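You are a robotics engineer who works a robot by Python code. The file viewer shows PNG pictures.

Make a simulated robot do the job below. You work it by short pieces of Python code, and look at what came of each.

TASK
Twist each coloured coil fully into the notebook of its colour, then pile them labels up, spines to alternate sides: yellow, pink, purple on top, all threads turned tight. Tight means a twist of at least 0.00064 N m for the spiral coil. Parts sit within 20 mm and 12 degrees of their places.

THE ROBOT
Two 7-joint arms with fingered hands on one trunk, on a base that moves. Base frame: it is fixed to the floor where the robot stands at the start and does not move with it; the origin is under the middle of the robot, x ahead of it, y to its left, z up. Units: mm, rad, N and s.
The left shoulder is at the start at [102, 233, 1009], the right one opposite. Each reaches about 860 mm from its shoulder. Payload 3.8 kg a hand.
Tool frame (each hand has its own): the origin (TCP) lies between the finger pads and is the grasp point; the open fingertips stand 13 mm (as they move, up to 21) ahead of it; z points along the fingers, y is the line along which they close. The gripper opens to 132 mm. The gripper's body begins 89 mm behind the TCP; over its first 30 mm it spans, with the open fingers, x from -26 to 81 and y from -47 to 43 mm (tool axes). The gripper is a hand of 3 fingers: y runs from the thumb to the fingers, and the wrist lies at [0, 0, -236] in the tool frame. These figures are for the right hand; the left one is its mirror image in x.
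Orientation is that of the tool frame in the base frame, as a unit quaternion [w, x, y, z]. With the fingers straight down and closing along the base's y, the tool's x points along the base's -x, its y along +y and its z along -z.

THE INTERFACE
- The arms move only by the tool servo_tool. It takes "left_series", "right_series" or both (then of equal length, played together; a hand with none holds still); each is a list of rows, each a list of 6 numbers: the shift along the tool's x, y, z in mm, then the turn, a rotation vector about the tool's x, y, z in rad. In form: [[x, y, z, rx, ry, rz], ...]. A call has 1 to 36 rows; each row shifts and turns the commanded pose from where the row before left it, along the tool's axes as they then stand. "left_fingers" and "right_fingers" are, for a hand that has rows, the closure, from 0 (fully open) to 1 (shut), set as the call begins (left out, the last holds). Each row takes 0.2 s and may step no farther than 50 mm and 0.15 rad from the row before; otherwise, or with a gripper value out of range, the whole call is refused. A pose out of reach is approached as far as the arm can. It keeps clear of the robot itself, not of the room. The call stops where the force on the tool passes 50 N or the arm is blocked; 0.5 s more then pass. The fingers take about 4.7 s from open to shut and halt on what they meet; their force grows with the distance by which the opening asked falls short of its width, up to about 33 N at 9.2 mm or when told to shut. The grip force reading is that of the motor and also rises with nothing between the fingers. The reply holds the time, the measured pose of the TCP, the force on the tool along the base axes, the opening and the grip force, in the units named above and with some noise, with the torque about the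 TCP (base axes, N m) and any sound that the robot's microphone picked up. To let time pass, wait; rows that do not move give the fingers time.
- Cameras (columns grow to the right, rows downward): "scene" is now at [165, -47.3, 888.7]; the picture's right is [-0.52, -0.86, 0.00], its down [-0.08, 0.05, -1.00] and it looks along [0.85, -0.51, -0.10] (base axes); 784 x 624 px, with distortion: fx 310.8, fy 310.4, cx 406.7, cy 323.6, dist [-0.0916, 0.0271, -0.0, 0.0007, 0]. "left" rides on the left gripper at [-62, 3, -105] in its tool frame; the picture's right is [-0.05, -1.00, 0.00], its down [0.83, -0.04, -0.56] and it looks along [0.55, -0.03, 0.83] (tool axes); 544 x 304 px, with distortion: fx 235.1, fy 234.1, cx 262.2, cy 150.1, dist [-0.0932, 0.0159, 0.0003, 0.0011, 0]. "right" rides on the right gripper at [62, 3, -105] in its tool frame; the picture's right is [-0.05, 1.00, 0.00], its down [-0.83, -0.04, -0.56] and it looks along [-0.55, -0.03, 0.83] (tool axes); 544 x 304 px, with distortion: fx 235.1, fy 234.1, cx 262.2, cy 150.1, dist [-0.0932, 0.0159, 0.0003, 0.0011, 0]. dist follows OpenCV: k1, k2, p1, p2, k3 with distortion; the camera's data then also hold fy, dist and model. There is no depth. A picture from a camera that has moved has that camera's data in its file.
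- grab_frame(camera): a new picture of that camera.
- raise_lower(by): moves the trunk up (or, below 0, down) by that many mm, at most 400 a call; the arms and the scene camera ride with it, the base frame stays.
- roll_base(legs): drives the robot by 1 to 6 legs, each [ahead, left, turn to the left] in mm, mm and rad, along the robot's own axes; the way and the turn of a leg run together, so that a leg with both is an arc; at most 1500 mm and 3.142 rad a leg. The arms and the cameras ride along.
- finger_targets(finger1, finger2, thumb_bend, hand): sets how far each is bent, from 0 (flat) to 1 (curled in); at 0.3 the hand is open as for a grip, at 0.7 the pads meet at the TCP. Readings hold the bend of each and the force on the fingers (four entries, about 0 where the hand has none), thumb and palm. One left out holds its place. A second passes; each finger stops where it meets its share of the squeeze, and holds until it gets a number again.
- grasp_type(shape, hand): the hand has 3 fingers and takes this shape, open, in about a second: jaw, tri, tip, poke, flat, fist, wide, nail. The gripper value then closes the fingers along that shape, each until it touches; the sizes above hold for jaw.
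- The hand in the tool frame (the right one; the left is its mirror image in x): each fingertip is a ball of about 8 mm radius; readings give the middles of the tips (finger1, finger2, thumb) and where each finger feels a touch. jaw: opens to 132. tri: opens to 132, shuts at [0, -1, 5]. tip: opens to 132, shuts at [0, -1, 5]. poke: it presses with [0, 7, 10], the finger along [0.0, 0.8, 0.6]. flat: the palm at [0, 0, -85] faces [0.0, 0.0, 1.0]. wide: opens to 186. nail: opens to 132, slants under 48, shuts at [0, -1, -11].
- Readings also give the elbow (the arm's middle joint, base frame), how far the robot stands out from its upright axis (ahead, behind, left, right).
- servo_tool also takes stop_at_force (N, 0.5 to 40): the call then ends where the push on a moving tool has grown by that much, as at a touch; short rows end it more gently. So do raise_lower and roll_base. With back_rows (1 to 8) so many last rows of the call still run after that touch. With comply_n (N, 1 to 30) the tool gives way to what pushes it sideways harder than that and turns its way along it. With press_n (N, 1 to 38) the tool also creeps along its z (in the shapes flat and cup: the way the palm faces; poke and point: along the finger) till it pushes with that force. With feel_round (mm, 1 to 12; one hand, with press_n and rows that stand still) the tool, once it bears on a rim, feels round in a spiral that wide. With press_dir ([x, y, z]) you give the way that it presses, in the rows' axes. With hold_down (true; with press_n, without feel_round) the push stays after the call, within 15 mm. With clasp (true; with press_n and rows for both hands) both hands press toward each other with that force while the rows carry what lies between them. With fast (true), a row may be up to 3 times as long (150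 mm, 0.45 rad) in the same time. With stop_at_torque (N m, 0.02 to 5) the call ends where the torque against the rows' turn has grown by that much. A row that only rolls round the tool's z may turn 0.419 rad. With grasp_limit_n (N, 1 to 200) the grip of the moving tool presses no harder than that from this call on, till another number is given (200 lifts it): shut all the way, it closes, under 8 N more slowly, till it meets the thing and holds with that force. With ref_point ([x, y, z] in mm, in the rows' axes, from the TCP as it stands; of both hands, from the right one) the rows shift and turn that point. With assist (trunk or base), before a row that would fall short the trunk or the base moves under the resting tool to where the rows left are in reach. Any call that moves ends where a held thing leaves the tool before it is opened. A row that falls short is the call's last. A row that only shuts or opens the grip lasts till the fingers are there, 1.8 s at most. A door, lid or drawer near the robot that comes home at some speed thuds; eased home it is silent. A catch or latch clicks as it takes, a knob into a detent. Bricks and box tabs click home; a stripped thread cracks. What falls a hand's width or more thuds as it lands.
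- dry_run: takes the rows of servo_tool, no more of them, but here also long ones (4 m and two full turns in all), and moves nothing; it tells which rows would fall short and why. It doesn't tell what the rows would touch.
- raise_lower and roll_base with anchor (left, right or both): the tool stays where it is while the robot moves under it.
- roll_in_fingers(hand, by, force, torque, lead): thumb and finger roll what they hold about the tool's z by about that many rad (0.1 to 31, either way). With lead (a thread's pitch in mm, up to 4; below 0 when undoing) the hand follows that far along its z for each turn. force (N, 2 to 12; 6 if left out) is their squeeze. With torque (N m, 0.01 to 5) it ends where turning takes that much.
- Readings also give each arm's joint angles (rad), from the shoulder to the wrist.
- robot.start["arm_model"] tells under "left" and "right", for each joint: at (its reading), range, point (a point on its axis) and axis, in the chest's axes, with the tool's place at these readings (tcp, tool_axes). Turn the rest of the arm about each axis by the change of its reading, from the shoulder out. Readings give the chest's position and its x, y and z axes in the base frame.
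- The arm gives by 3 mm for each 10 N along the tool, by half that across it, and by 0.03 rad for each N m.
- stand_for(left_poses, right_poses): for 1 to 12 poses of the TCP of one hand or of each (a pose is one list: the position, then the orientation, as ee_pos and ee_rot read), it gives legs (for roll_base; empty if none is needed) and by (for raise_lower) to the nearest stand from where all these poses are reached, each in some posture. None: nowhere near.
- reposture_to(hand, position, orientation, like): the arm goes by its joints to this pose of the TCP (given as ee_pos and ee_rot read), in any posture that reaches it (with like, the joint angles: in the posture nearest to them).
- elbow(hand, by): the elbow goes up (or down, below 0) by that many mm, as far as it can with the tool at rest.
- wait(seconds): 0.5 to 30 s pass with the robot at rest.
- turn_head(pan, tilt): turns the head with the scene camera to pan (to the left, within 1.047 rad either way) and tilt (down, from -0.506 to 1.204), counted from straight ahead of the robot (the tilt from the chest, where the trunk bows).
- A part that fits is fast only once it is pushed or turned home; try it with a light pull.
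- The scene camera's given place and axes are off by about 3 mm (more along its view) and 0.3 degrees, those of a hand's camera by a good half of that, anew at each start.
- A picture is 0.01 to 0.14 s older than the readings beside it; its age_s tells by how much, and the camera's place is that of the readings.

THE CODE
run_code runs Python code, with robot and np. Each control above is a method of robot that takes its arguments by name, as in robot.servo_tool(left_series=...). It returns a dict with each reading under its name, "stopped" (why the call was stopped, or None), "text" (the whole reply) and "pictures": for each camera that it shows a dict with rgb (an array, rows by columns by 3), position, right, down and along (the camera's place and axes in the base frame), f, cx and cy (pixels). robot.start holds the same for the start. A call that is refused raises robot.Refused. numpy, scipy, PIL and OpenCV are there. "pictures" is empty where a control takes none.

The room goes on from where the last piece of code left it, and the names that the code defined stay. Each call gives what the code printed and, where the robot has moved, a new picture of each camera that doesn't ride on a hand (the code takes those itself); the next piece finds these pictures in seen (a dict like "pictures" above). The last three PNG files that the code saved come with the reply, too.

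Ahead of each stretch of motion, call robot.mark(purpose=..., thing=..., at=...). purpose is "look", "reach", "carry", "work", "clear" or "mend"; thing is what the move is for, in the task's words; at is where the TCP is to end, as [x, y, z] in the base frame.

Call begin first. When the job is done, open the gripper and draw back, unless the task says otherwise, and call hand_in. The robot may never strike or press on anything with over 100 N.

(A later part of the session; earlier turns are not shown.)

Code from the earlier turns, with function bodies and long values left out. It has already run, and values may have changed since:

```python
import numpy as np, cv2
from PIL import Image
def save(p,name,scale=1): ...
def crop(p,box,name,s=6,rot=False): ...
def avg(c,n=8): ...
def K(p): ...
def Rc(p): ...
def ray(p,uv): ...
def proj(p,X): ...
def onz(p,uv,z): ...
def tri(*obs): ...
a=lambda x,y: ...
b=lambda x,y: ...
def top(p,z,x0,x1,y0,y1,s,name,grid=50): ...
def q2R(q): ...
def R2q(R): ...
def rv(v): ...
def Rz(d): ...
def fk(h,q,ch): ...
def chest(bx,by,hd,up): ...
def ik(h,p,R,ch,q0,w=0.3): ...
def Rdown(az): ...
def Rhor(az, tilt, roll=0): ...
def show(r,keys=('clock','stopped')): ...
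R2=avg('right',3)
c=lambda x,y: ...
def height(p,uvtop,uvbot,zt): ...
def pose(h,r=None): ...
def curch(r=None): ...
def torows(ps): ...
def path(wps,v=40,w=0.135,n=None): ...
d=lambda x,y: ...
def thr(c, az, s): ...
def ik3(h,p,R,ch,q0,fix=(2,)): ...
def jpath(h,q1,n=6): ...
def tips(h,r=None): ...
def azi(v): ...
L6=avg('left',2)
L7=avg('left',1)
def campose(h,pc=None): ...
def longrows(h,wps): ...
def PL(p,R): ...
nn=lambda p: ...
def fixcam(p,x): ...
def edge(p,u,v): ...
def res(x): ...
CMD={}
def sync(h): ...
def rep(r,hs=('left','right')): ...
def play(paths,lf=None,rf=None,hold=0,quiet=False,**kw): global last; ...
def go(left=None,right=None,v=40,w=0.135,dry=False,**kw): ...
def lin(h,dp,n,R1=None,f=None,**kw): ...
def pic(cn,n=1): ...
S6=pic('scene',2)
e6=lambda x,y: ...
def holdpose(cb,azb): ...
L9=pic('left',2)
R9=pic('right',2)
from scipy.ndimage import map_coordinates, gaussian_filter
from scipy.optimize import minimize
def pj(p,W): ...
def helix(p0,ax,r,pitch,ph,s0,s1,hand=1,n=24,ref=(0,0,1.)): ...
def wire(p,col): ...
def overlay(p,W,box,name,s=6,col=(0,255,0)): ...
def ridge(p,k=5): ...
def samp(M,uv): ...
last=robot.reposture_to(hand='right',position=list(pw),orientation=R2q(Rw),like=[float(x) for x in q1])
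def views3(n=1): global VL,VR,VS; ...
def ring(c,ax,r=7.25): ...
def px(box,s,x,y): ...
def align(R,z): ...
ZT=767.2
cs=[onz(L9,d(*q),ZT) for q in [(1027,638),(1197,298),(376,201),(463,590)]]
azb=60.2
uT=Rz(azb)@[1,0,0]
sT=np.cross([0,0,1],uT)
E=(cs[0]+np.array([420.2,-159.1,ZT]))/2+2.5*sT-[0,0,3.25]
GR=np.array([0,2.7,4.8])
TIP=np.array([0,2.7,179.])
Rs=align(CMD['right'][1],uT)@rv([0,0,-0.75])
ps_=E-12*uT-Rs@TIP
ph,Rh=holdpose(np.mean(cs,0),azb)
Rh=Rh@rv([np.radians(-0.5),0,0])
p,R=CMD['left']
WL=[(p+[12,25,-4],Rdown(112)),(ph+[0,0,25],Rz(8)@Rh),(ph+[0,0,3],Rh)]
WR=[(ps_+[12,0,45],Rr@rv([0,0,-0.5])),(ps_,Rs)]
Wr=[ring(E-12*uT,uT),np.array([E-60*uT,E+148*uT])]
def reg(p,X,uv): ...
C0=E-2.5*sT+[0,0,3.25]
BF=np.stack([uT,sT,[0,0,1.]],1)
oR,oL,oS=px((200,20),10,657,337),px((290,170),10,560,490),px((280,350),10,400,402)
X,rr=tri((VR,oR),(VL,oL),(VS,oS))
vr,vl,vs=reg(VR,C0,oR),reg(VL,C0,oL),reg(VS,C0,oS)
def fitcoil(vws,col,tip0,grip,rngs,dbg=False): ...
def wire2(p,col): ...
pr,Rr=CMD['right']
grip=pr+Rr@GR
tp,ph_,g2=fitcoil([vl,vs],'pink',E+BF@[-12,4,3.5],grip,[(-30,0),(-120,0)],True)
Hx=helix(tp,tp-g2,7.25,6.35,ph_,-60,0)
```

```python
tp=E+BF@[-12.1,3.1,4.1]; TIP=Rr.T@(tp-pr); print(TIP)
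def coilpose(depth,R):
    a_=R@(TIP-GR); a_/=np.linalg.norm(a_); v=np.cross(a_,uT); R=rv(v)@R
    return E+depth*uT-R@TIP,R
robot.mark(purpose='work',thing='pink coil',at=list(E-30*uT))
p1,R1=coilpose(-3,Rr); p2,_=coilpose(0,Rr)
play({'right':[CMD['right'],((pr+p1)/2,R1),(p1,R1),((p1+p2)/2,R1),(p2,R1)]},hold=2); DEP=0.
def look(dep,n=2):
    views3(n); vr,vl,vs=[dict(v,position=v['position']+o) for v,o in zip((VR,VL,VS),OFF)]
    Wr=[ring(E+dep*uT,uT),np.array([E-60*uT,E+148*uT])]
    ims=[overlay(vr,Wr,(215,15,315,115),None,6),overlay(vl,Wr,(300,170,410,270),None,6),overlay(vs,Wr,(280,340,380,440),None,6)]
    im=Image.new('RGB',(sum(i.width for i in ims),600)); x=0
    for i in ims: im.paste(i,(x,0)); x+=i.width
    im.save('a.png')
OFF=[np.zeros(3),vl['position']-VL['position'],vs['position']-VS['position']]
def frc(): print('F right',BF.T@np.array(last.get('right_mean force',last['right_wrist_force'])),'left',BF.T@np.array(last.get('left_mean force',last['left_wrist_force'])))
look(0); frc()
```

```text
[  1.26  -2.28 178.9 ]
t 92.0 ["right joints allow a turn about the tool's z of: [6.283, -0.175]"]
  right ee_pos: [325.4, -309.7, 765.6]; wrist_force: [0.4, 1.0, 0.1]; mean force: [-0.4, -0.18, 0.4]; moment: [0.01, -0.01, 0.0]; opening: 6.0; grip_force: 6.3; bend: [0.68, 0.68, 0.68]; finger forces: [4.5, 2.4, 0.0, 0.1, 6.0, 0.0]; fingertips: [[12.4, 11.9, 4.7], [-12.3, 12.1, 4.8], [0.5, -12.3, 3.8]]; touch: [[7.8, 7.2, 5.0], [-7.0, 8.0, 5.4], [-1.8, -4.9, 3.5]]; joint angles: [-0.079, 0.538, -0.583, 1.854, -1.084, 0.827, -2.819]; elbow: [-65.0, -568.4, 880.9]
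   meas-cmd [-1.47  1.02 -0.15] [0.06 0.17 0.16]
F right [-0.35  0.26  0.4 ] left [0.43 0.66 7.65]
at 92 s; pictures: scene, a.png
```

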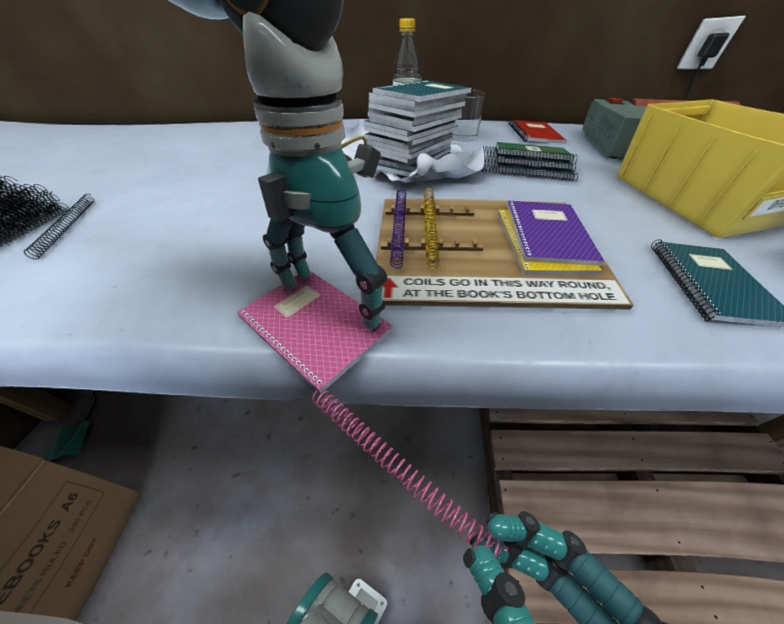

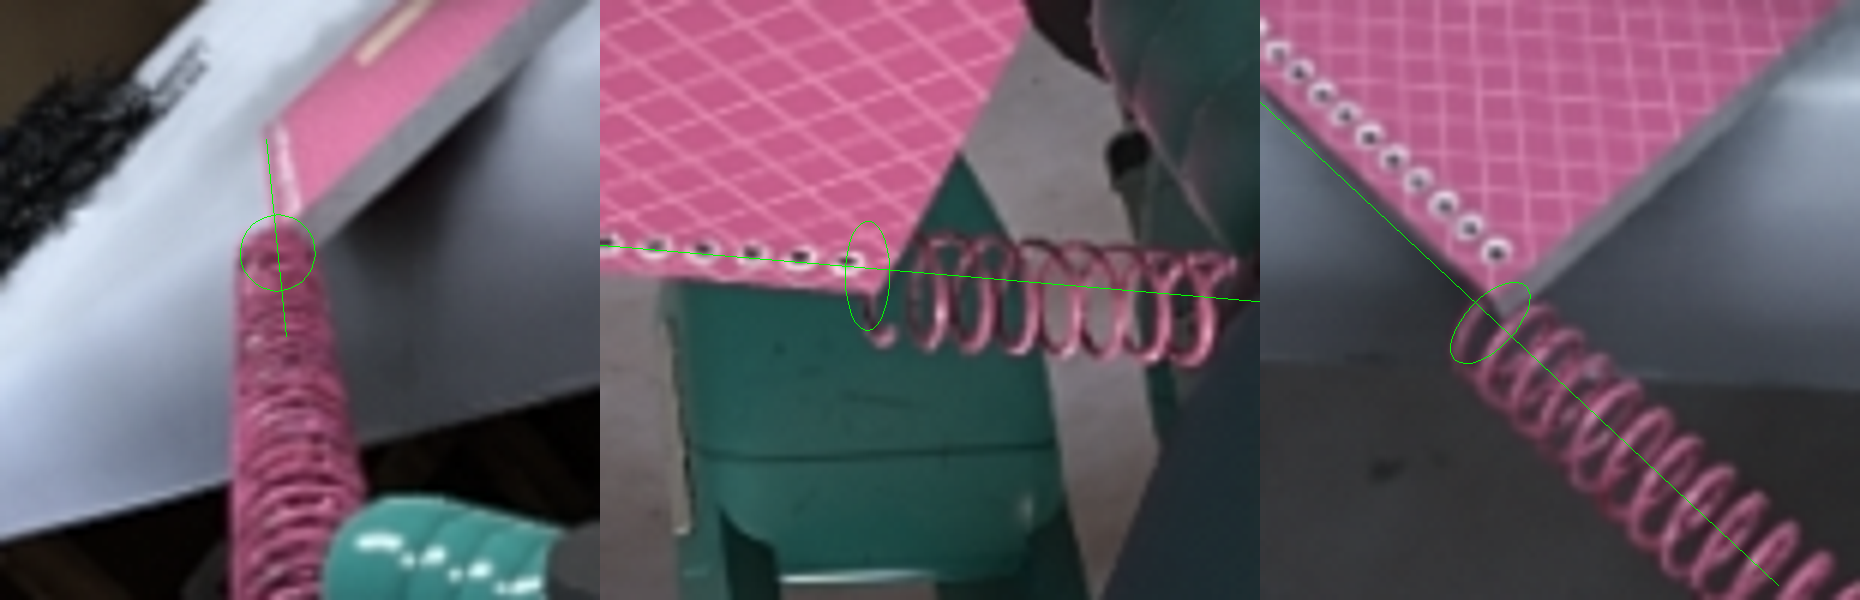

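```python
def zoom(dep=0,n=3):
    views3(n); vr,vl,vs=[dict(v,position=v['position']+o) for v,o in zip((VR,VL,VS),OFF)]
    Wr=[np.array([E-60*uT,E+148*uT])]
    overlay(vr,Wr+[ring(E+dep*uT,uT,8)],(230,25,300,95),'a.png',10); overlay(vl,Wr,(310,190,410,245),'b.png',13); overlay(vs,Wr,(290,360,380,440),'c.png',12)
zoom()
```

```text
at 92 s; pictures: a.png, b.png, c.png
```

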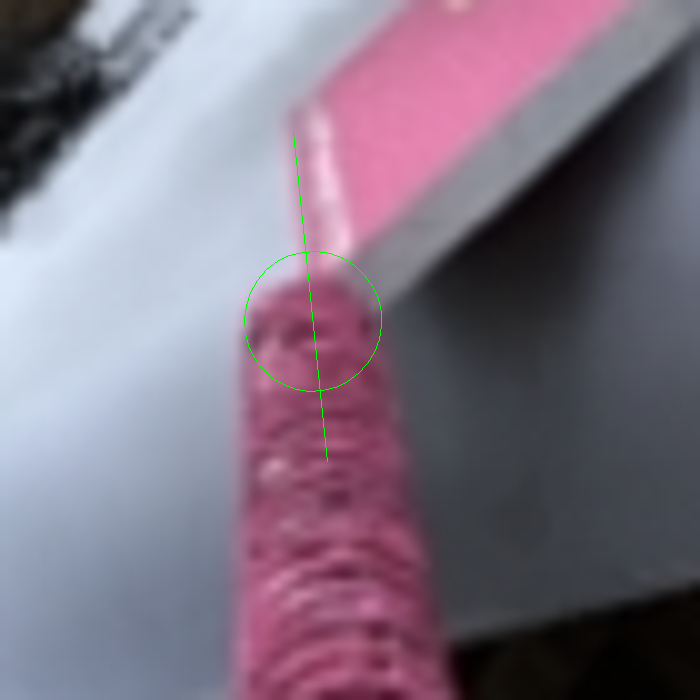

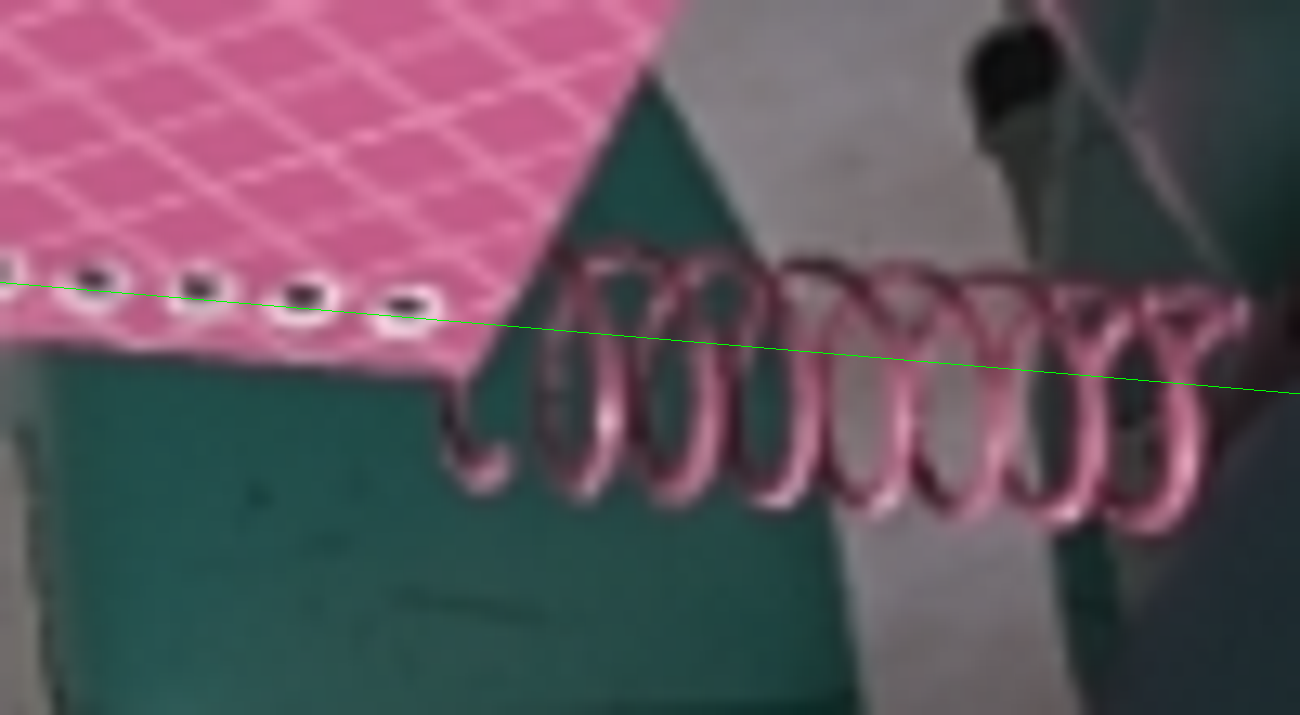

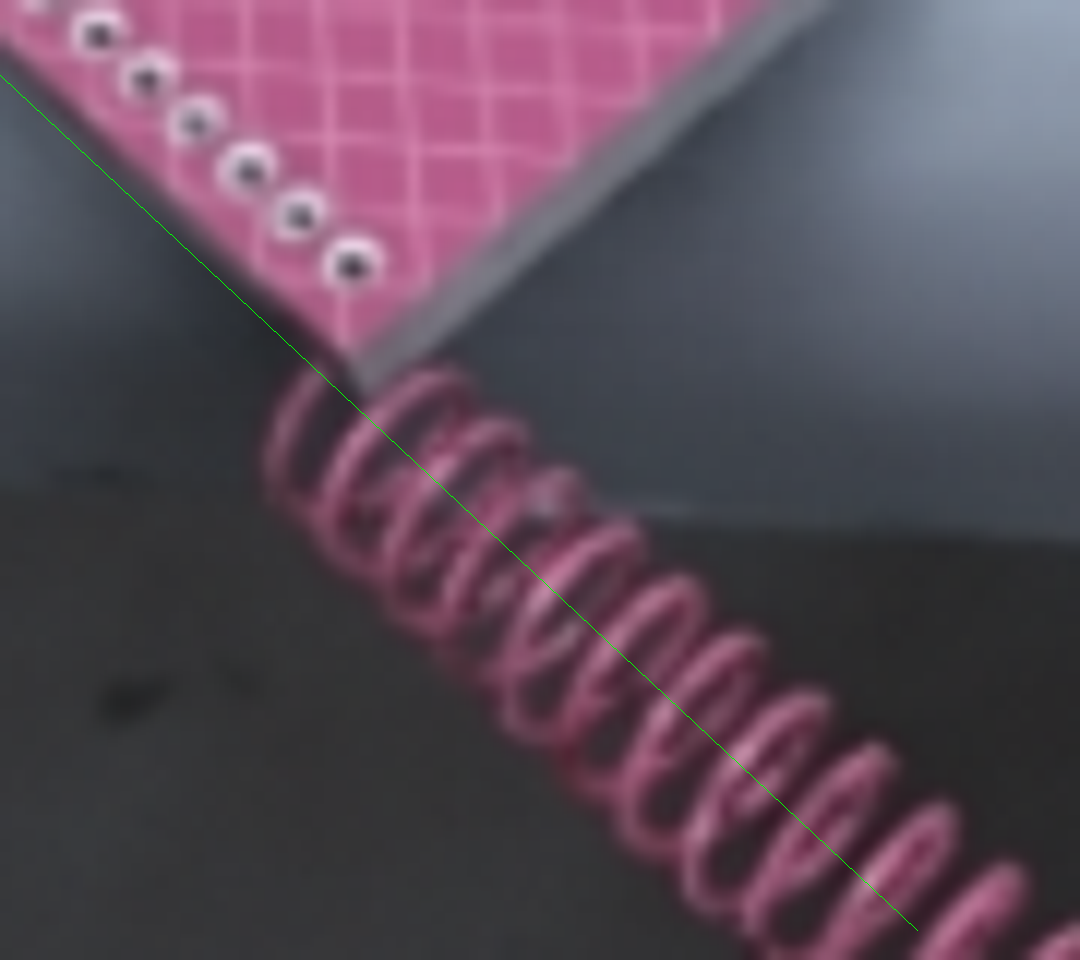

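```python
def cone(th,extra=(0,0,0),step=0.14,nx=2,lead=6.35,hold=2,**kw):
    p,R=CMD['right']; t0=p+R@TIP; n=int(np.ceil(abs(th)/step)); ps=[(p,R)]
    for i in range(1,n+1):
        a_=th*i/n; Ri=rv(uT*a_)@R; ti=t0+uT*lead*a_/2/np.pi+BF@np.array(extra)*min(1,i/nx); ps.append((ti-Ri@TIP,Ri))
    ok=play({'right':ps},hold=hold,**kw); p,R=CMD['right']; print('tip cmd',BF.T@(p+R@TIP-E)); frc(); return ok
cone(1.65,(0.8,-1,-1.7)); zoom(2)
```

```text
t 95.0 ["right joints allow a turn about the tool's z of: [5.934, -1.92]"]
  right ee_pos: [332.0, -313.0, 764.3]; wrist_force: [-0.3, -0.2, -0.5]; mean force: [-0.36, -0.2, -0.14]; moment: [0.01, -0.01, 0.01]; opening: 6.3; grip_force: 6.0; bend: [0.68, 0.68, 0.68]; finger forces: [4.3, 3.0, 0.1, 0.0, 6.1, 0.0]; fingertips: [[12.4, 11.9, 4.7], [-12.5, 11.0, 5.5], [0.5, -12.3, 3.8]]; touch: [[7.9, 6.8, 4.6], [-7.2, 8.1, 4.6], [-0.4, -5.7, 4.2]]; joint angles: [0.14, 0.733, -0.878, 1.822, -0.674, 0.649, -1.435]; elbow: [-17.9, -642.5, 903.4]
   meas-cmd [-0.57 -1.85  0.01] [ 0.02  0.1  -0.09]
tip cmd [ 2.47 -1.   -1.7 ]
F right [-0.35  0.21 -0.14] left [-0.88  0.97  6.97]
at 95 s; pictures: scene, a.png, b.png, c.png
```

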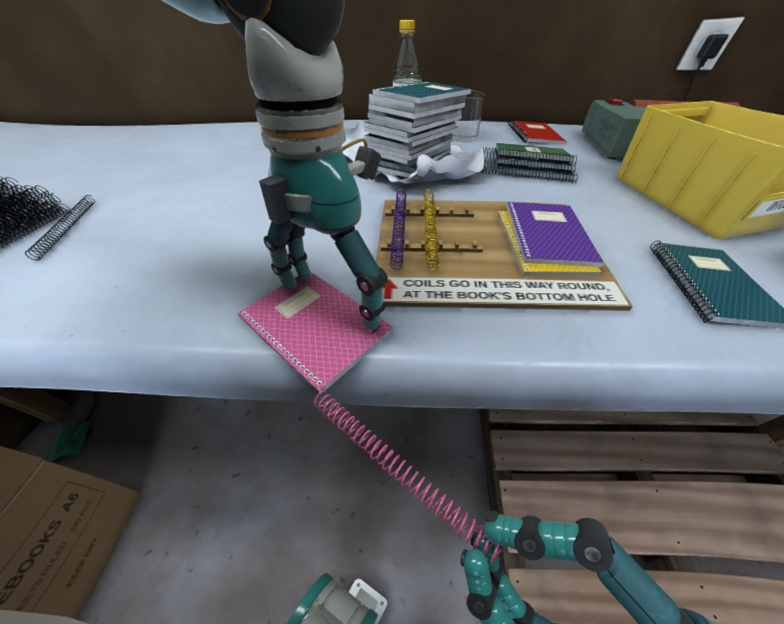

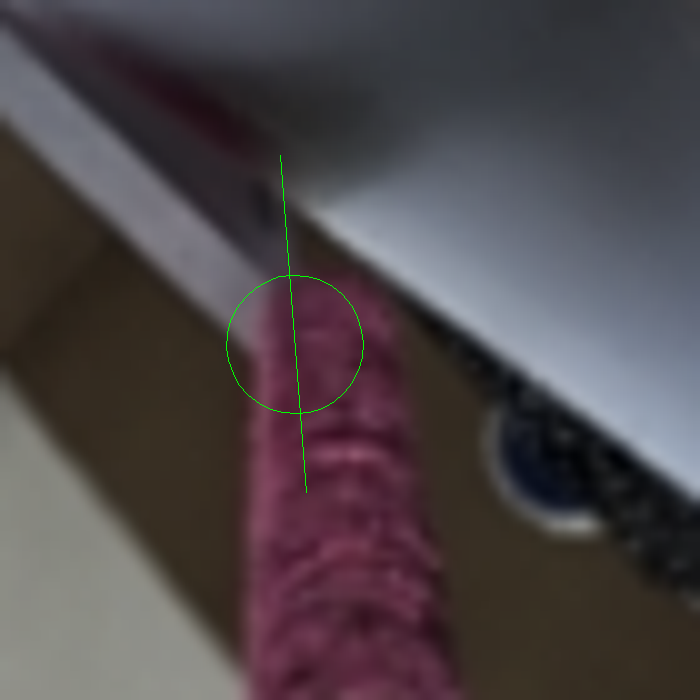

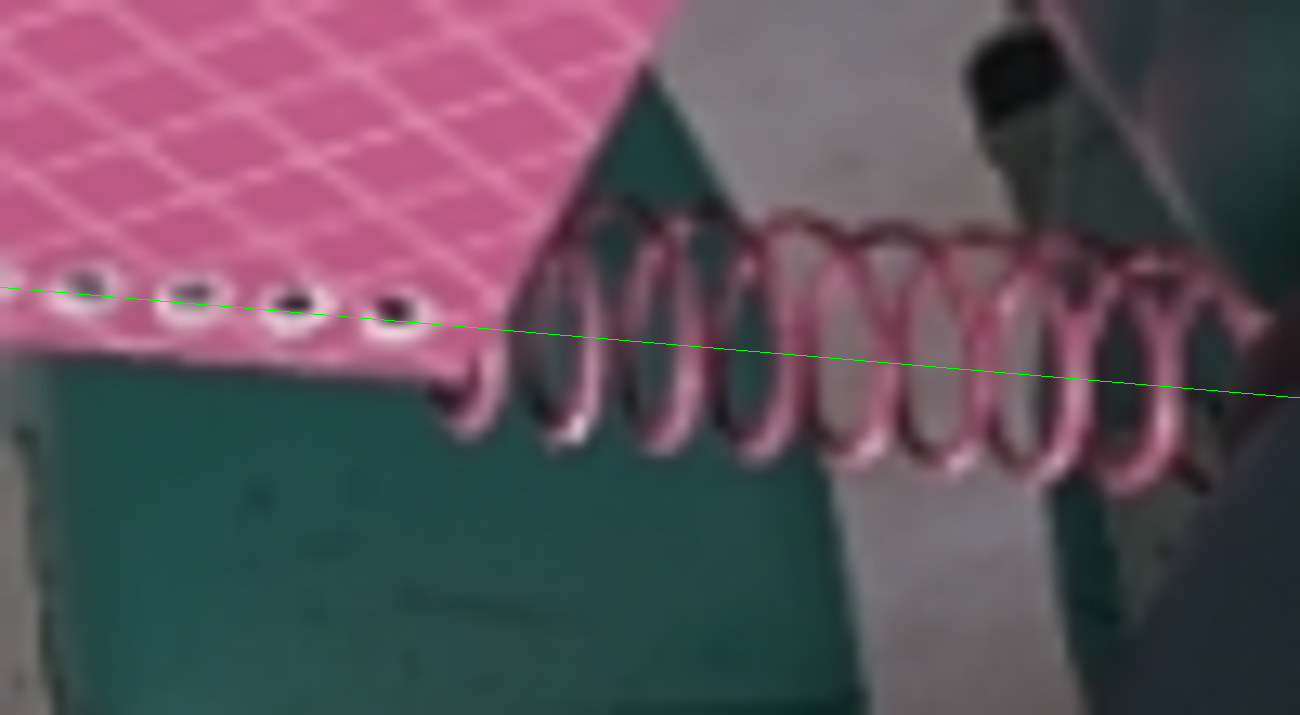

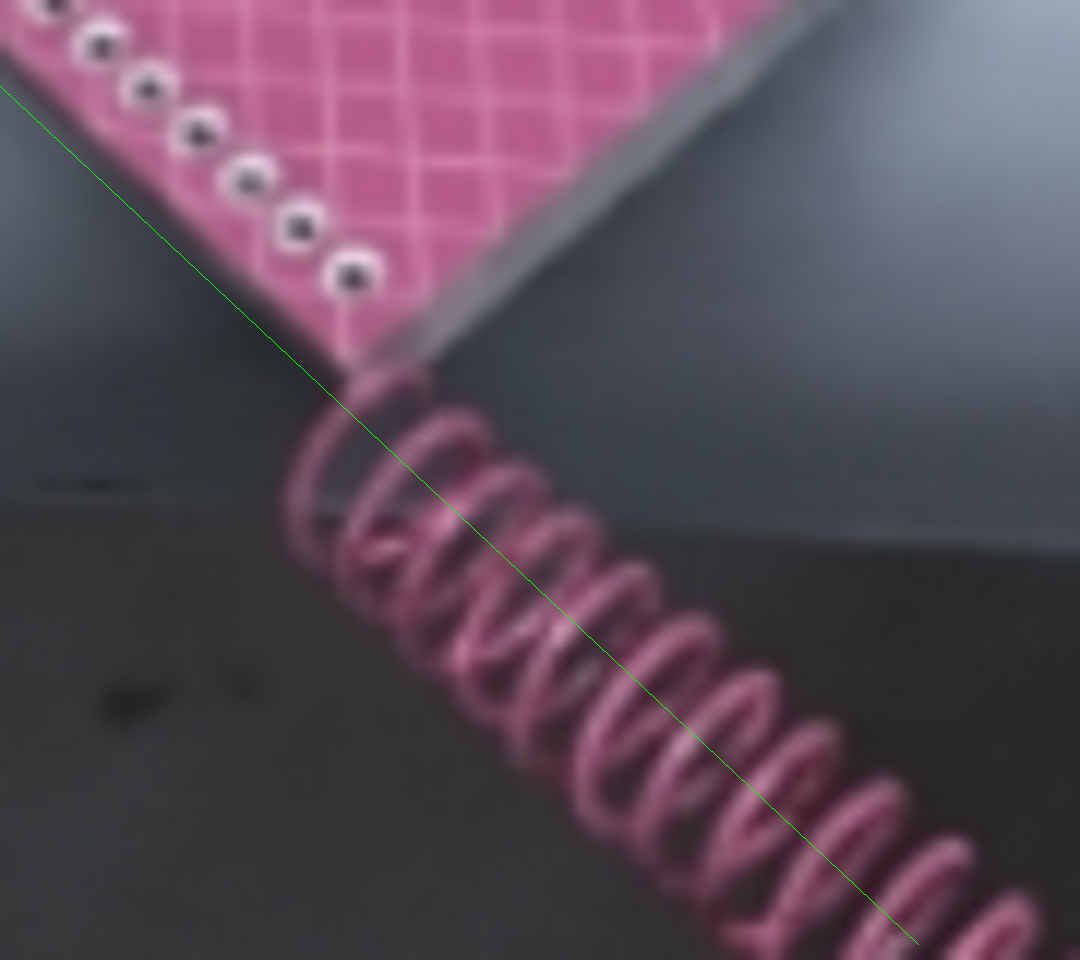

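```python
cone(0.7,(1.8,-1.9,2.5),nx=2,hold=4); zoom(2)
```

```text
t 97.3 ["right joints allow a turn about the tool's z of: [5.236, -2.618]"]
  right ee_pos: [335.3, -310.0, 765.7]; wrist_force: [-1.3, -2.0, 0.0]; mean force: [-0.81, -1.97, 0.19]; moment: [-0.01, 0.0, 0.0]; opening: 6.3; grip_force: 5.6; bend: [0.68, 0.68, 0.68]; finger forces: [4.5, 3.1, 0.0, 0.1, 6.3, 0.0]; fingertips: [[12.4, 11.9, 4.7], [-12.5, 11.0, 5.5], [0.5, -12.3, 3.8]]; touch: [[7.8, 7.0, 4.4], [-6.5, 7.4, 4.8], [-1.5, -4.7, 4.4]]; joint angles: [0.237, 0.778, -1.007, 1.799, -0.445, 0.616, -0.918]; elbow: [5.6, -660.7, 909.7]
   meas-cmd [-0.9   0.34  0.66] [ 0.1  -0.2  -0.26]
tip cmd [ 4.97 -2.9   0.8 ]
F right [-2.11 -0.28  0.19] left [0.51 0.28 7.61]
at 97 s; pictures: scene, a.png, b.png, c.png
```

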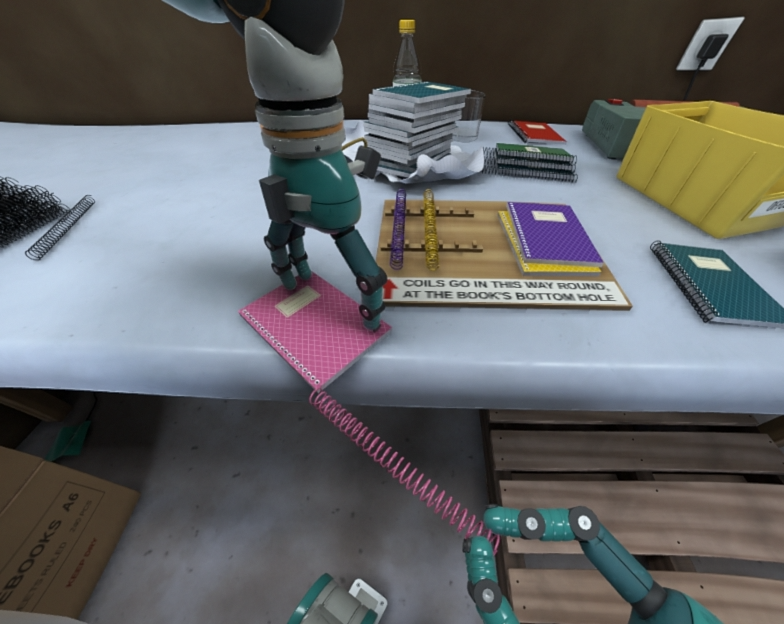

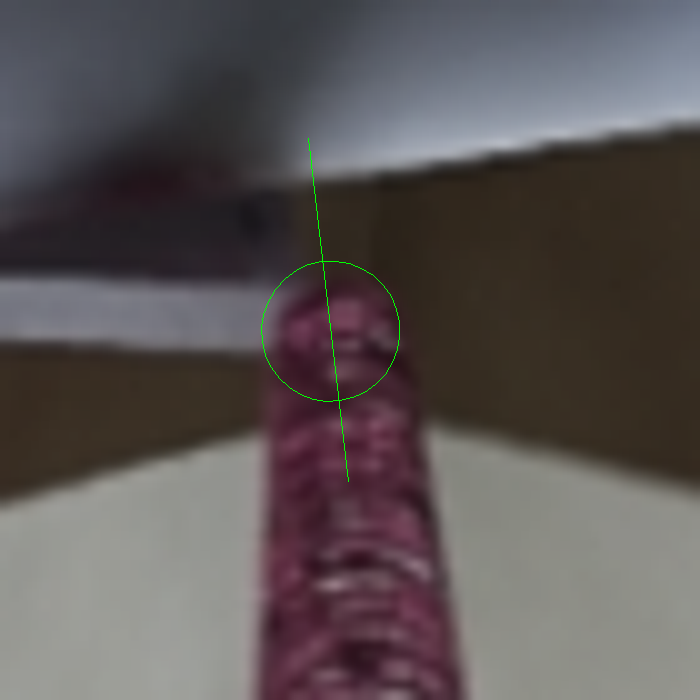

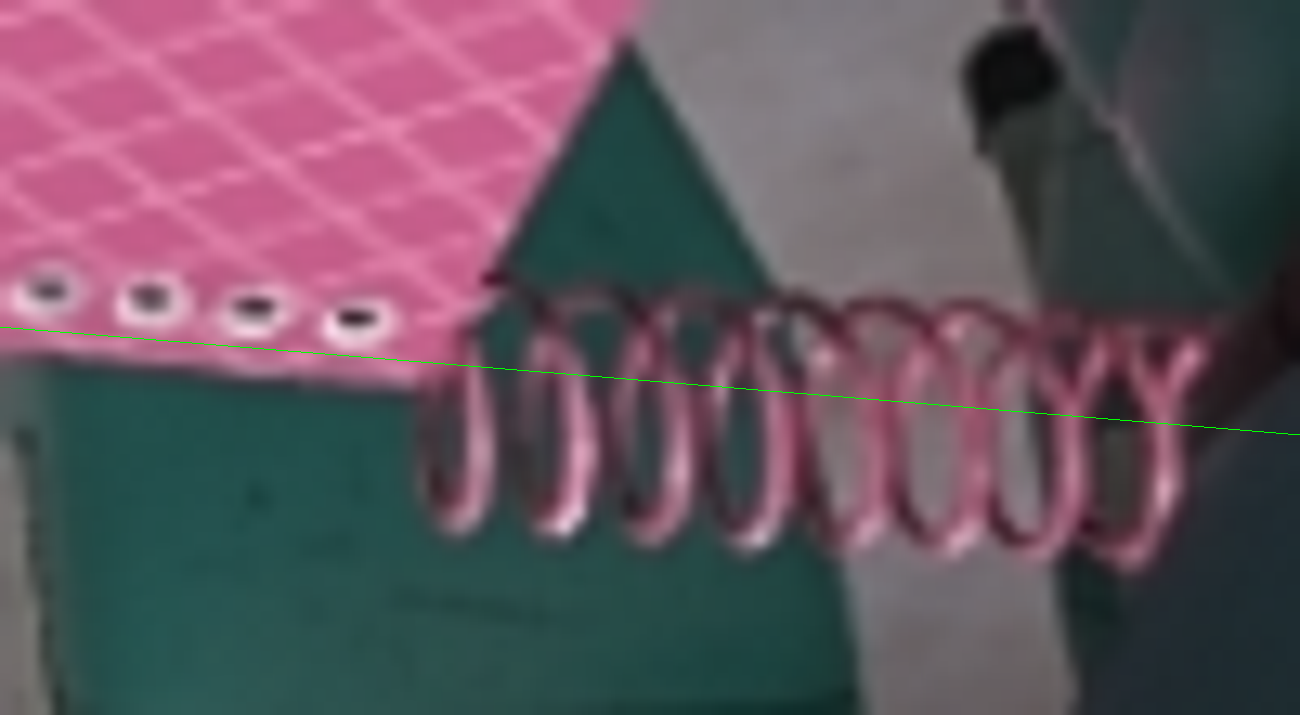

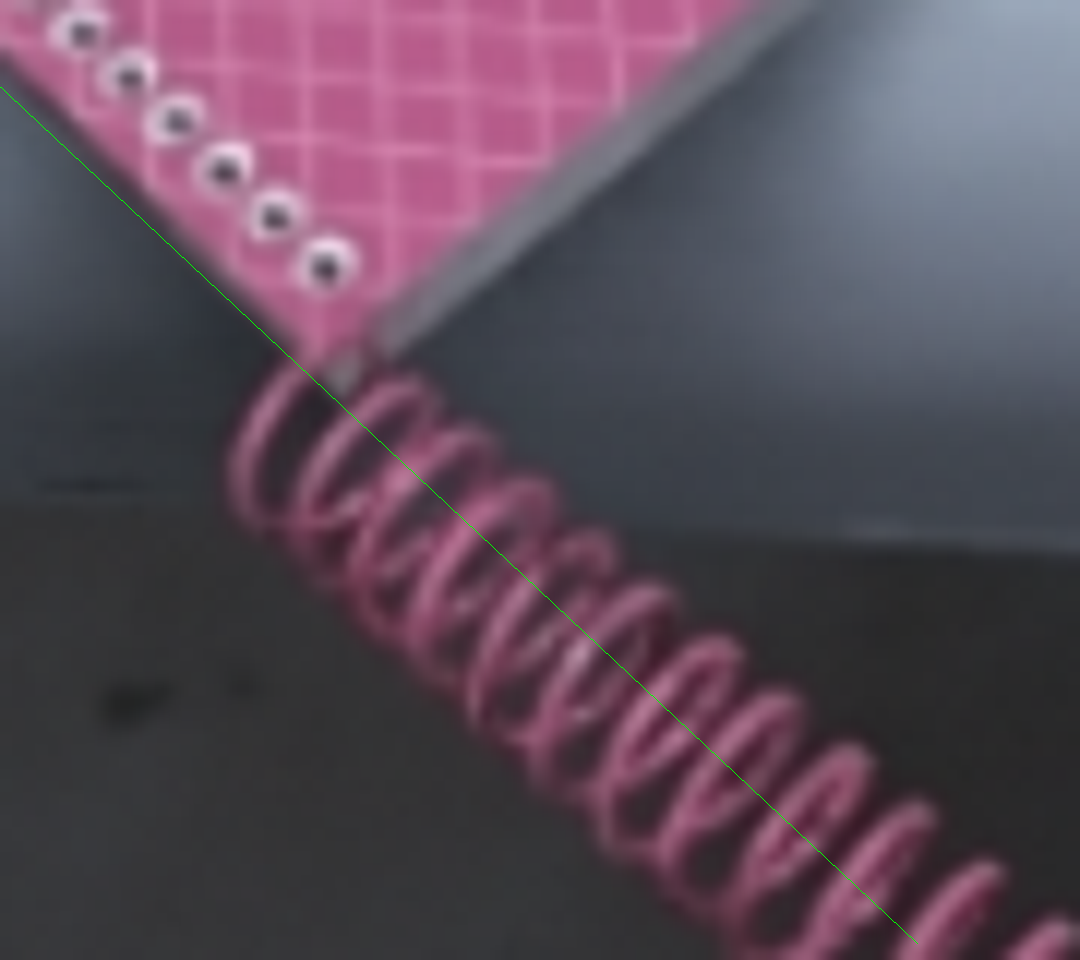

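```python
def cr(p,box,s):
    im=Image.fromarray(p['rgb'].astype(np.uint8)).crop(box); return im.resize((im.width*s,im.height*s),Image.BICUBIC)
def row(ims,name):
    im=Image.new('RGB',(sum(i.width for i in ims),max(i.height for i in ims))); x=0
    for i in ims: im.paste(i,(x,0)); x+=i.width
    im.save(name)
row([cr(L6,(425,130,495,190),12),cr(L7,(445,140,515,200),12)],'a.png')
row([cr(R9,(494,50,544,120),12),cr(L6,(360,195,420,265),12)],'b.png')
row([cr(S6,(640,230,740,330),9),cr(R2,(310,135,370,225),10)],'c.png')
```

```text
at 97 s; pictures: a.png, b.png, c.png
```

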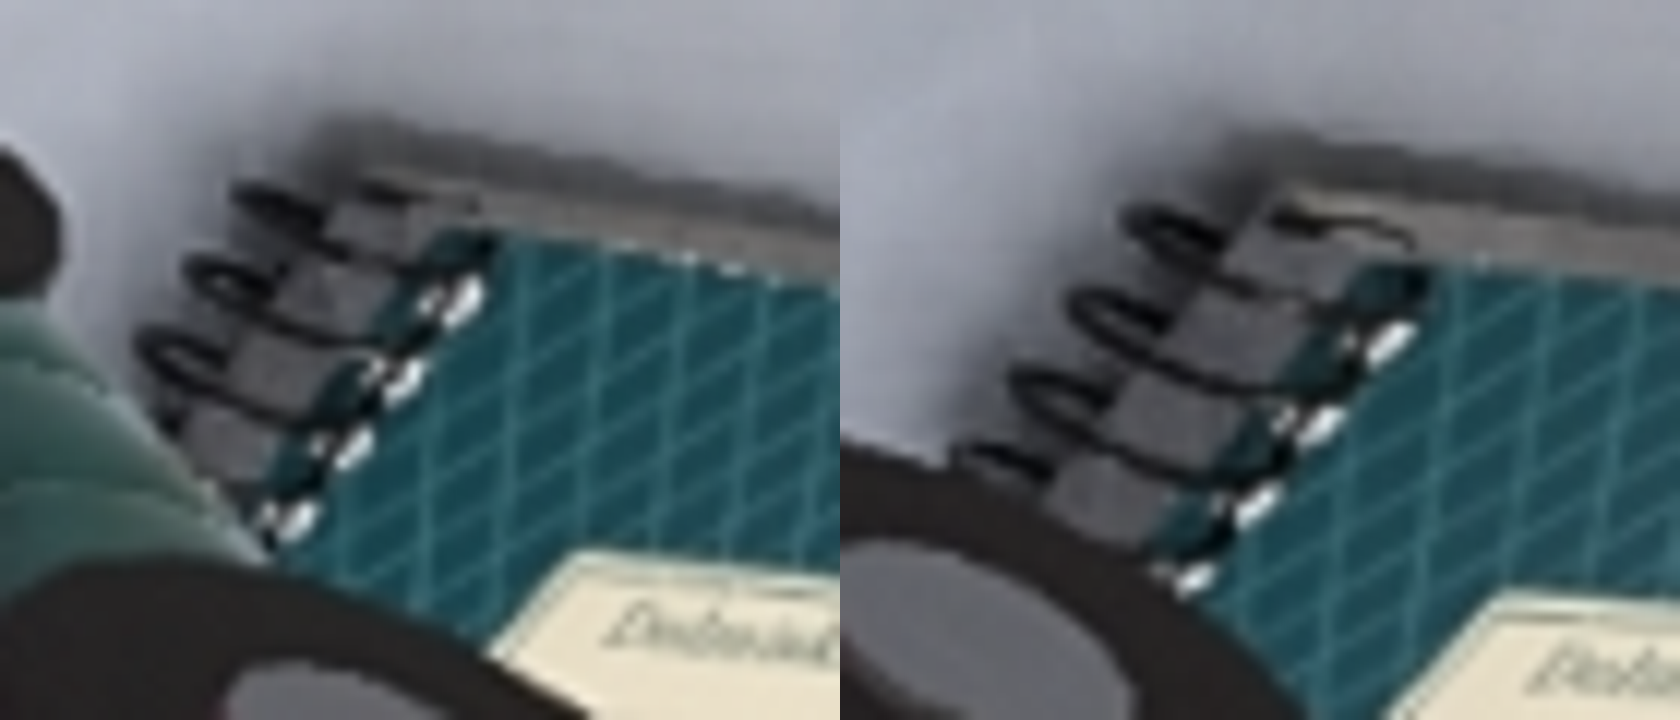

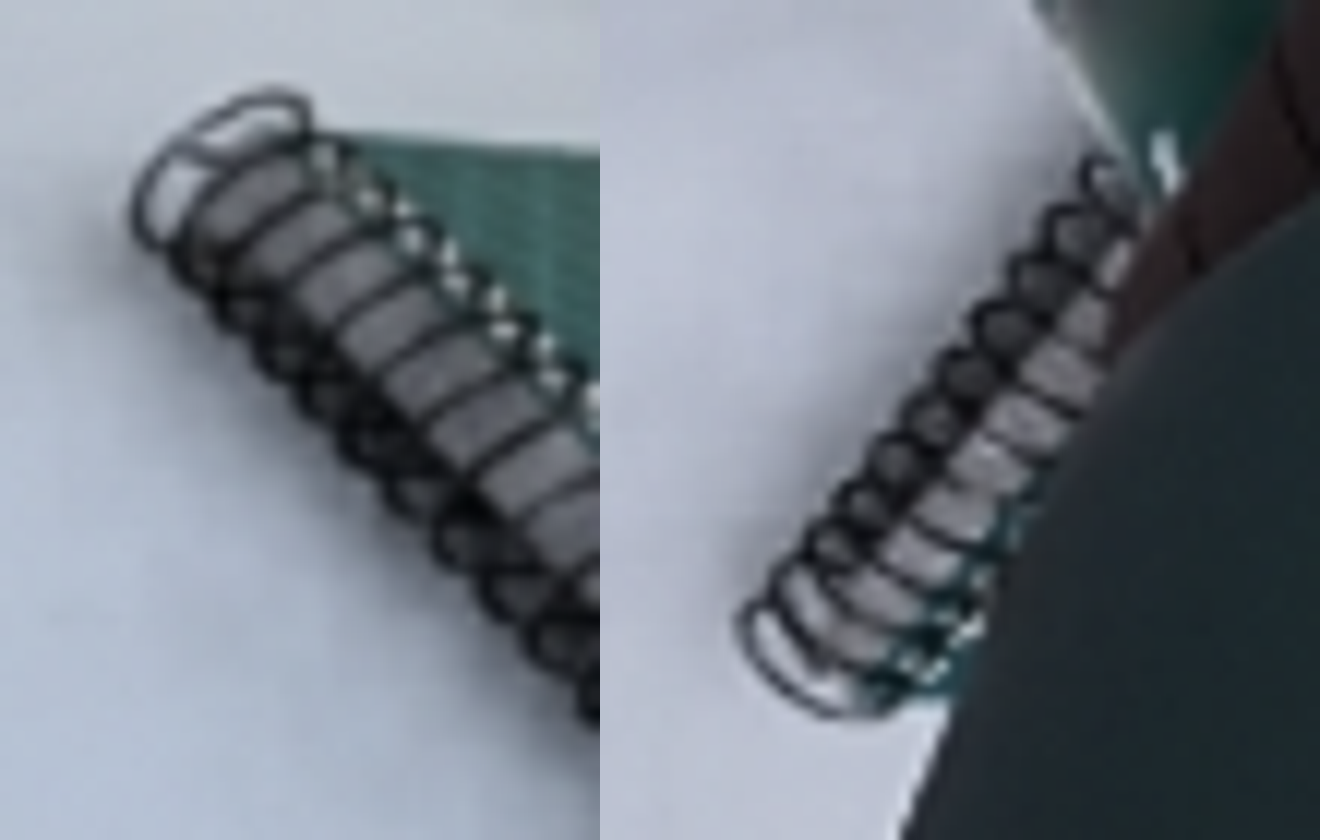

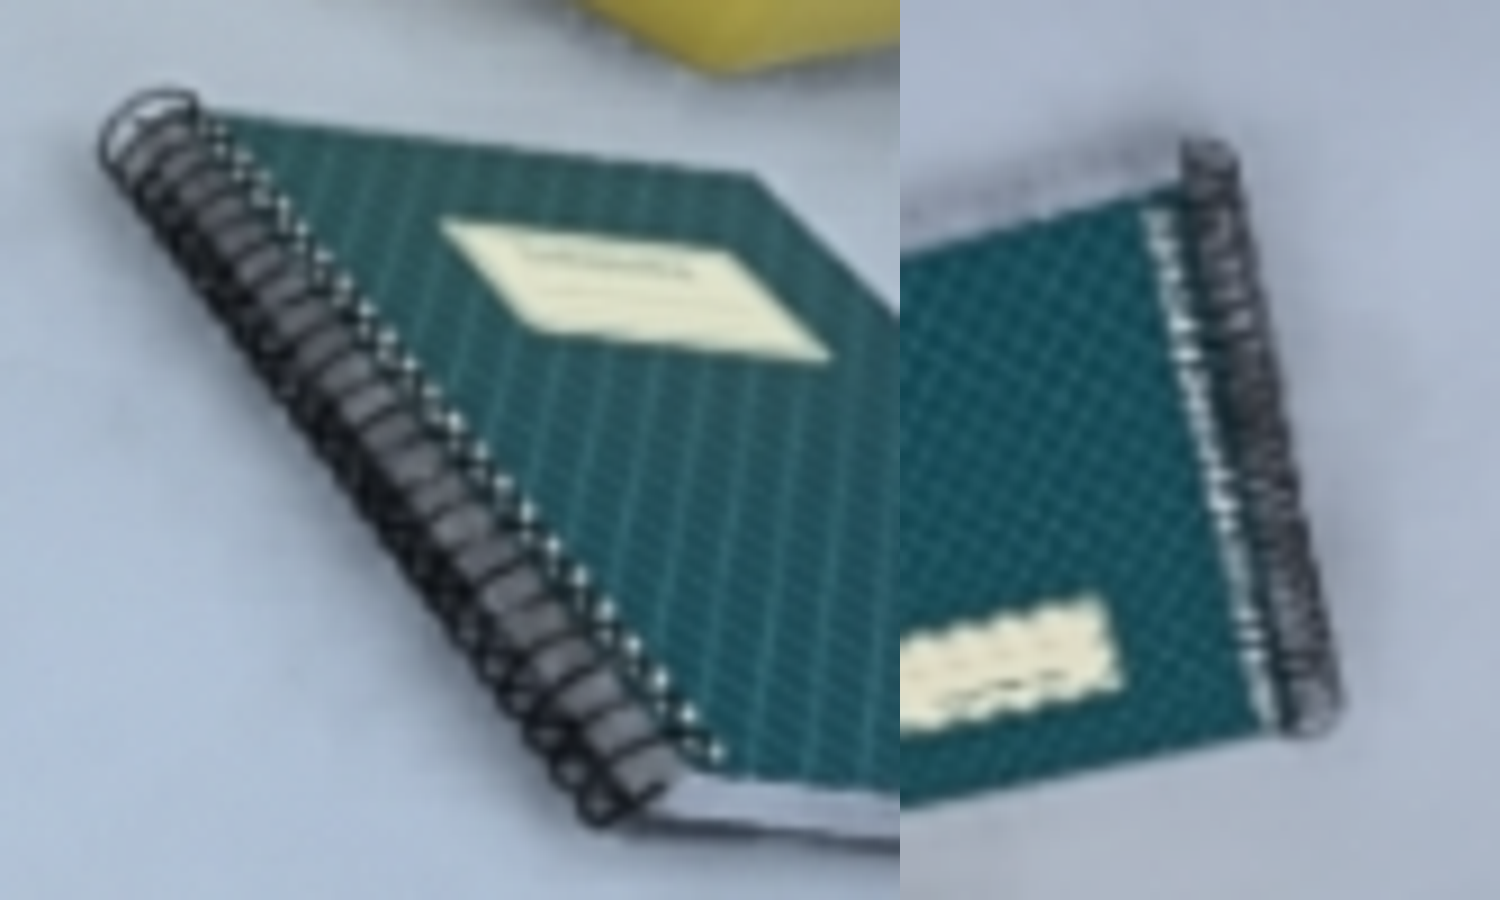

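```python
AXO=2.0
def setbook(c0,az):
    global C0,uT,sT,BF,E,azb
    azb=az; uT=Rz(az)@[1,0,0]; sT=np.cross([0,0,1],uT); BF=np.stack([uT,sT,[0,0,1.]],1); C0=np.array(c0,float); E=C0+AXO*sT-[0,0,3.25]
def regholes(v,idx=range(0,7),rng=3.0):
    I=v['rgb'].astype(float); M=gaussian_filter(I.min(2),0.4); t=np.linspace(0,2*np.pi,12,endpoint=False)
    H=np.array([C0+(6.4+6.35*i)*uT-4.75*sT for i in idx]); Rg_=(H[:,None]+1.9*(np.cos(t)[:,None]*uT+np.sin(t)[:,None]*sT)).reshape(-1,3)
    def sc(x):
        o=x[0]*uT+x[1]*sT; return -(samp(M,pj(v,Rg_+o)).mean()-0.5*samp(M,pj(v,H+o)).mean())
    g=np.arange(-rng,rng+.1,.5); x0=min([(a_,b_) for a_ in g for b_ in np.arange(-6,6.1,.5)],key=sc)
    x=minimize(sc,x0,method='Nelder-Mead',options=dict(initial_simplex=np.array(x0)+[[0,0],[.4,0],[0,.4]])).x
    return dict(v,position=v['position']-x[0]*uT-x[1]*sT),x
def chroma(p,col):
    I=p['rgb'].astype(float); R_,G,B_=I[...,0],I[...,1],I[...,2]
    return np.clip({'pink':(R_-G)/(R_+G+40)-.02,'purple':(B_-G)/(B_+G+40)-.05,'yellow':(R_-B_)/(R_+B_+40)-.05}[col],0,None)
def envelope(v,col,a0,a1,dbg=False):
    vd=E-v['position']; vd-=uT*(vd@uT); vd/=np.linalg.norm(vd); e=np.cross(uT,vd); M=chroma(v,col)
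    os_=np.arange(-16,16.01,.2); s=np.linspace(a0,a1,120)
    pr=np.array([np.percentile(samp(M,pj(v,E+s[:,None]*uT+o*e)),90) for o in os_])
    ins=np.where(pr>0.35*pr.max())[0]; i0,i1=ins[0],ins[-1]
    l=pr[i0:i0+15].max()/2; r=pr[max(0,i1-14):i1+1].max()/2
    lo=os_[np.where(pr>l)[0][0]]; hi=os_[np.where(pr>r)[0][-1]]
    if dbg: print('env',round(lo,1),round(hi,1),(BF.T@e)[1:])
    return (BF.T@e)[1:],(lo+hi)/2
def measure(col,dep=0,n=2,dbg=True,idx=range(0,7),fresh=True):
    global vl,vs,vr
    if fresh: views3(n)
    vl,xl=regholes(VL,idx); vs,xs=regholes(VS,idx); vr=VR; a1=min(dep,0)-7
    (e1,m1),(e2,m2)=envelope(vl,col,a1-14,a1,dbg),envelope(vs,col,a1-14,a1,dbg)
    off=np.linalg.solve([e1,e2],[m1,m2]); print('book shift L',xl,'S',xs,'coil off (s,z)',off)
    Wr=[np.array([E-60*uT,E+148*uT])]
    row([overlay(vr,Wr,(230,25,300,105),None,7),overlay(vl,Wr,(315,180,395,260),None,7),overlay(vs,Wr,(285,350,365,430),None,7)],'a.png')
    return off
setbook(C0+2*uT+0.9*sT,60.0)
off=measure('pink')
```

```text
env -16.0 10.0 [0.63 0.78]
env -6.2 10.0 [ 0.98 -0.2 ]
book shift L [ 1.91 -4.07] S [ 0.14 -1.89] coil off (s,z) [ 1.   -4.66]
at 97 s; pictures: a.png
```

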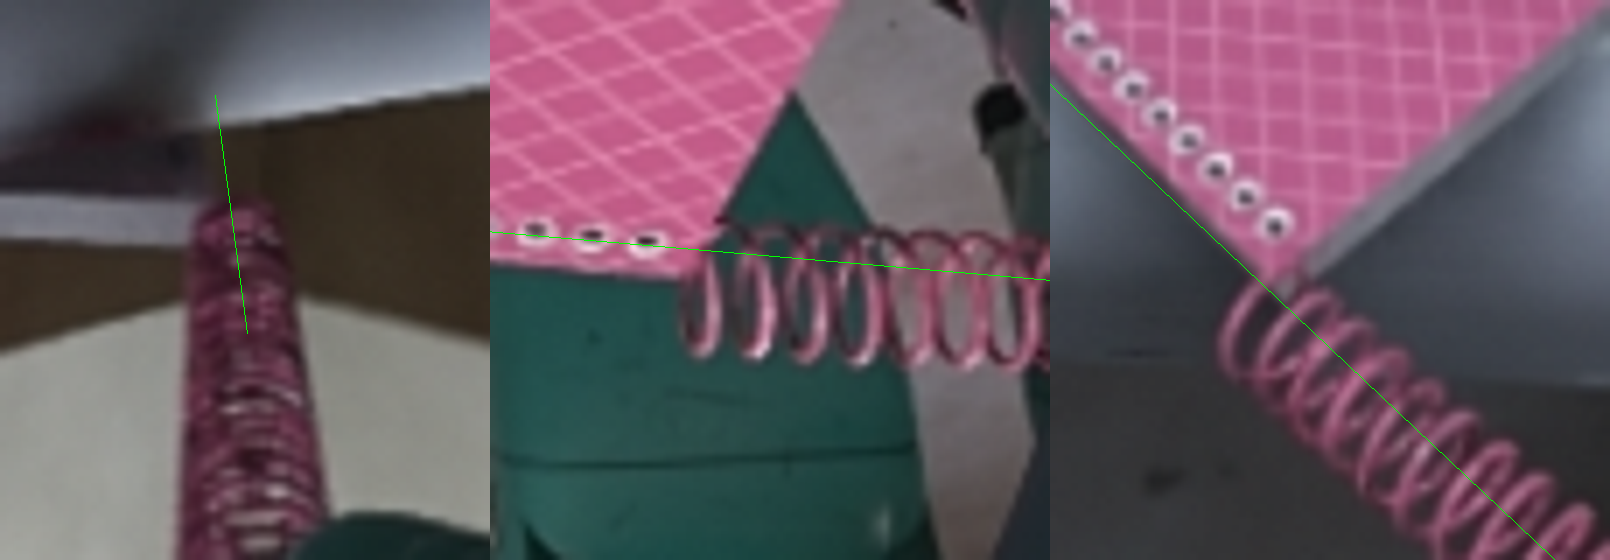

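```python
def envelope(v,col,a0,a1,dbg=False,lim=(-16,16)):
    vd=E-v['position']; vd-=uT*(vd@uT); vd/=np.linalg.norm(vd); e=np.cross(uT,vd); M=chroma(v,col)
    os_=np.arange(lim[0],lim[1]+.01,.2); s=np.linspace(a0,a1,120)
    pr=np.array([np.percentile(samp(M,pj(v,E+s[:,None]*uT+o*e)),90) for o in os_])
    ins=np.where(pr>0.35*pr.max())[0]; i0,i1=ins[0],ins[-1]
    l=pr[i0:i0+15].max()/2; r=pr[max(0,i1-14):i1+1].max()/2
    lo=os_[np.where(pr>l)[0][0]]; hi=os_[np.where(pr>r)[0][-1]]
    if dbg: print('env',round(lo,1),round(hi,1),(BF.T@e)[1:])
    return (BF.T@e)[1:],(lo+hi)/2
def measure(col,dep=0,n=2,dbg=True,idx=range(0,7),fresh=True):
    global vl,vs,vr
    if fresh: views3(n)
    vl,xl=regholes(VL,idx); vs,xs=regholes(VS,idx); vr=VR; a1=min(dep,0)-7
    (e1,m1),(e2,m2)=envelope(vl,col,-28,-15,dbg,(-11,18)),envelope(vs,col,a1-14,a1,dbg)
    off=np.linalg.solve([e1,e2],[m1,m2]); print('book shift L',xl,'S',xs,'coil off (s,z)',off)
    Wr=[np.array([E-60*uT,E+148*uT])]
    row([overlay(vr,Wr,(230,25,300,105),None,7),overlay(vl,Wr,(315,180,395,260),None,7),overlay(vs,Wr,(285,350,365,430),None,7)],'a.png')
    return off
off=measure('pink',fresh=False)
p,R=CMD['right']
play({'right':[(p,R),(p+BF@[-3,0,0],R),(p+BF@[-3,-1.8,-1.2],R)]},hold=2); frc()
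off=measure('pink')
```

```text
env -4.2 10.0 [0.63 0.78]
env -6.2 10.0 [ 0.98 -0.2 ]
book shift L [ 1.91 -4.07] S [ 0.14 -1.89] coil off (s,z) [2.31 1.86]
t 98.2 ["right joints allow a turn about the tool's z of: [5.061, -2.618]"]
  right ee_pos: [335.8, -313.3, 764.0]; wrist_force: [0.3, 0.0, -0.1]; mean force: [0.32, 0.09, 0.39]; moment: [0.02, -0.03, 0.01]; opening: 6.3; grip_force: 5.9; bend: [0.68, 0.68, 0.68]; finger forces: [4.4, 3.0, 0.0, 0.1, 6.3, 0.1]; fingertips: [[12.4, 11.9, 4.7], [-12.5, 11.0, 5.5], [0.5, -12.3, 3.8]]; touch: [[8.3, 7.0, 5.4], [-6.6, 6.7, 5.1], [-1.3, -5.3, 3.7]]; joint angles: [0.255, 0.792, -1.025, 1.798, -0.407, 0.616, -0.948]; elbow: [6.5, -665.3, 912.7]
   meas-cmd [-0.46  0.53  0.16] [ 0.12 -0.09 -0.15]
F right [ 0.24 -0.23  0.39] left [-0.28  0.27  7.36]
env -9.2 5.4 [0.63 0.78]
env -9.8 5.6 [ 0.98 -0.2 ]
book shift L [ 2.03 -3.93] S [ 0.18 -1.92] coil off (s,z) [-2.27 -0.62]
at 98 s; pictures: scene, a.png
```

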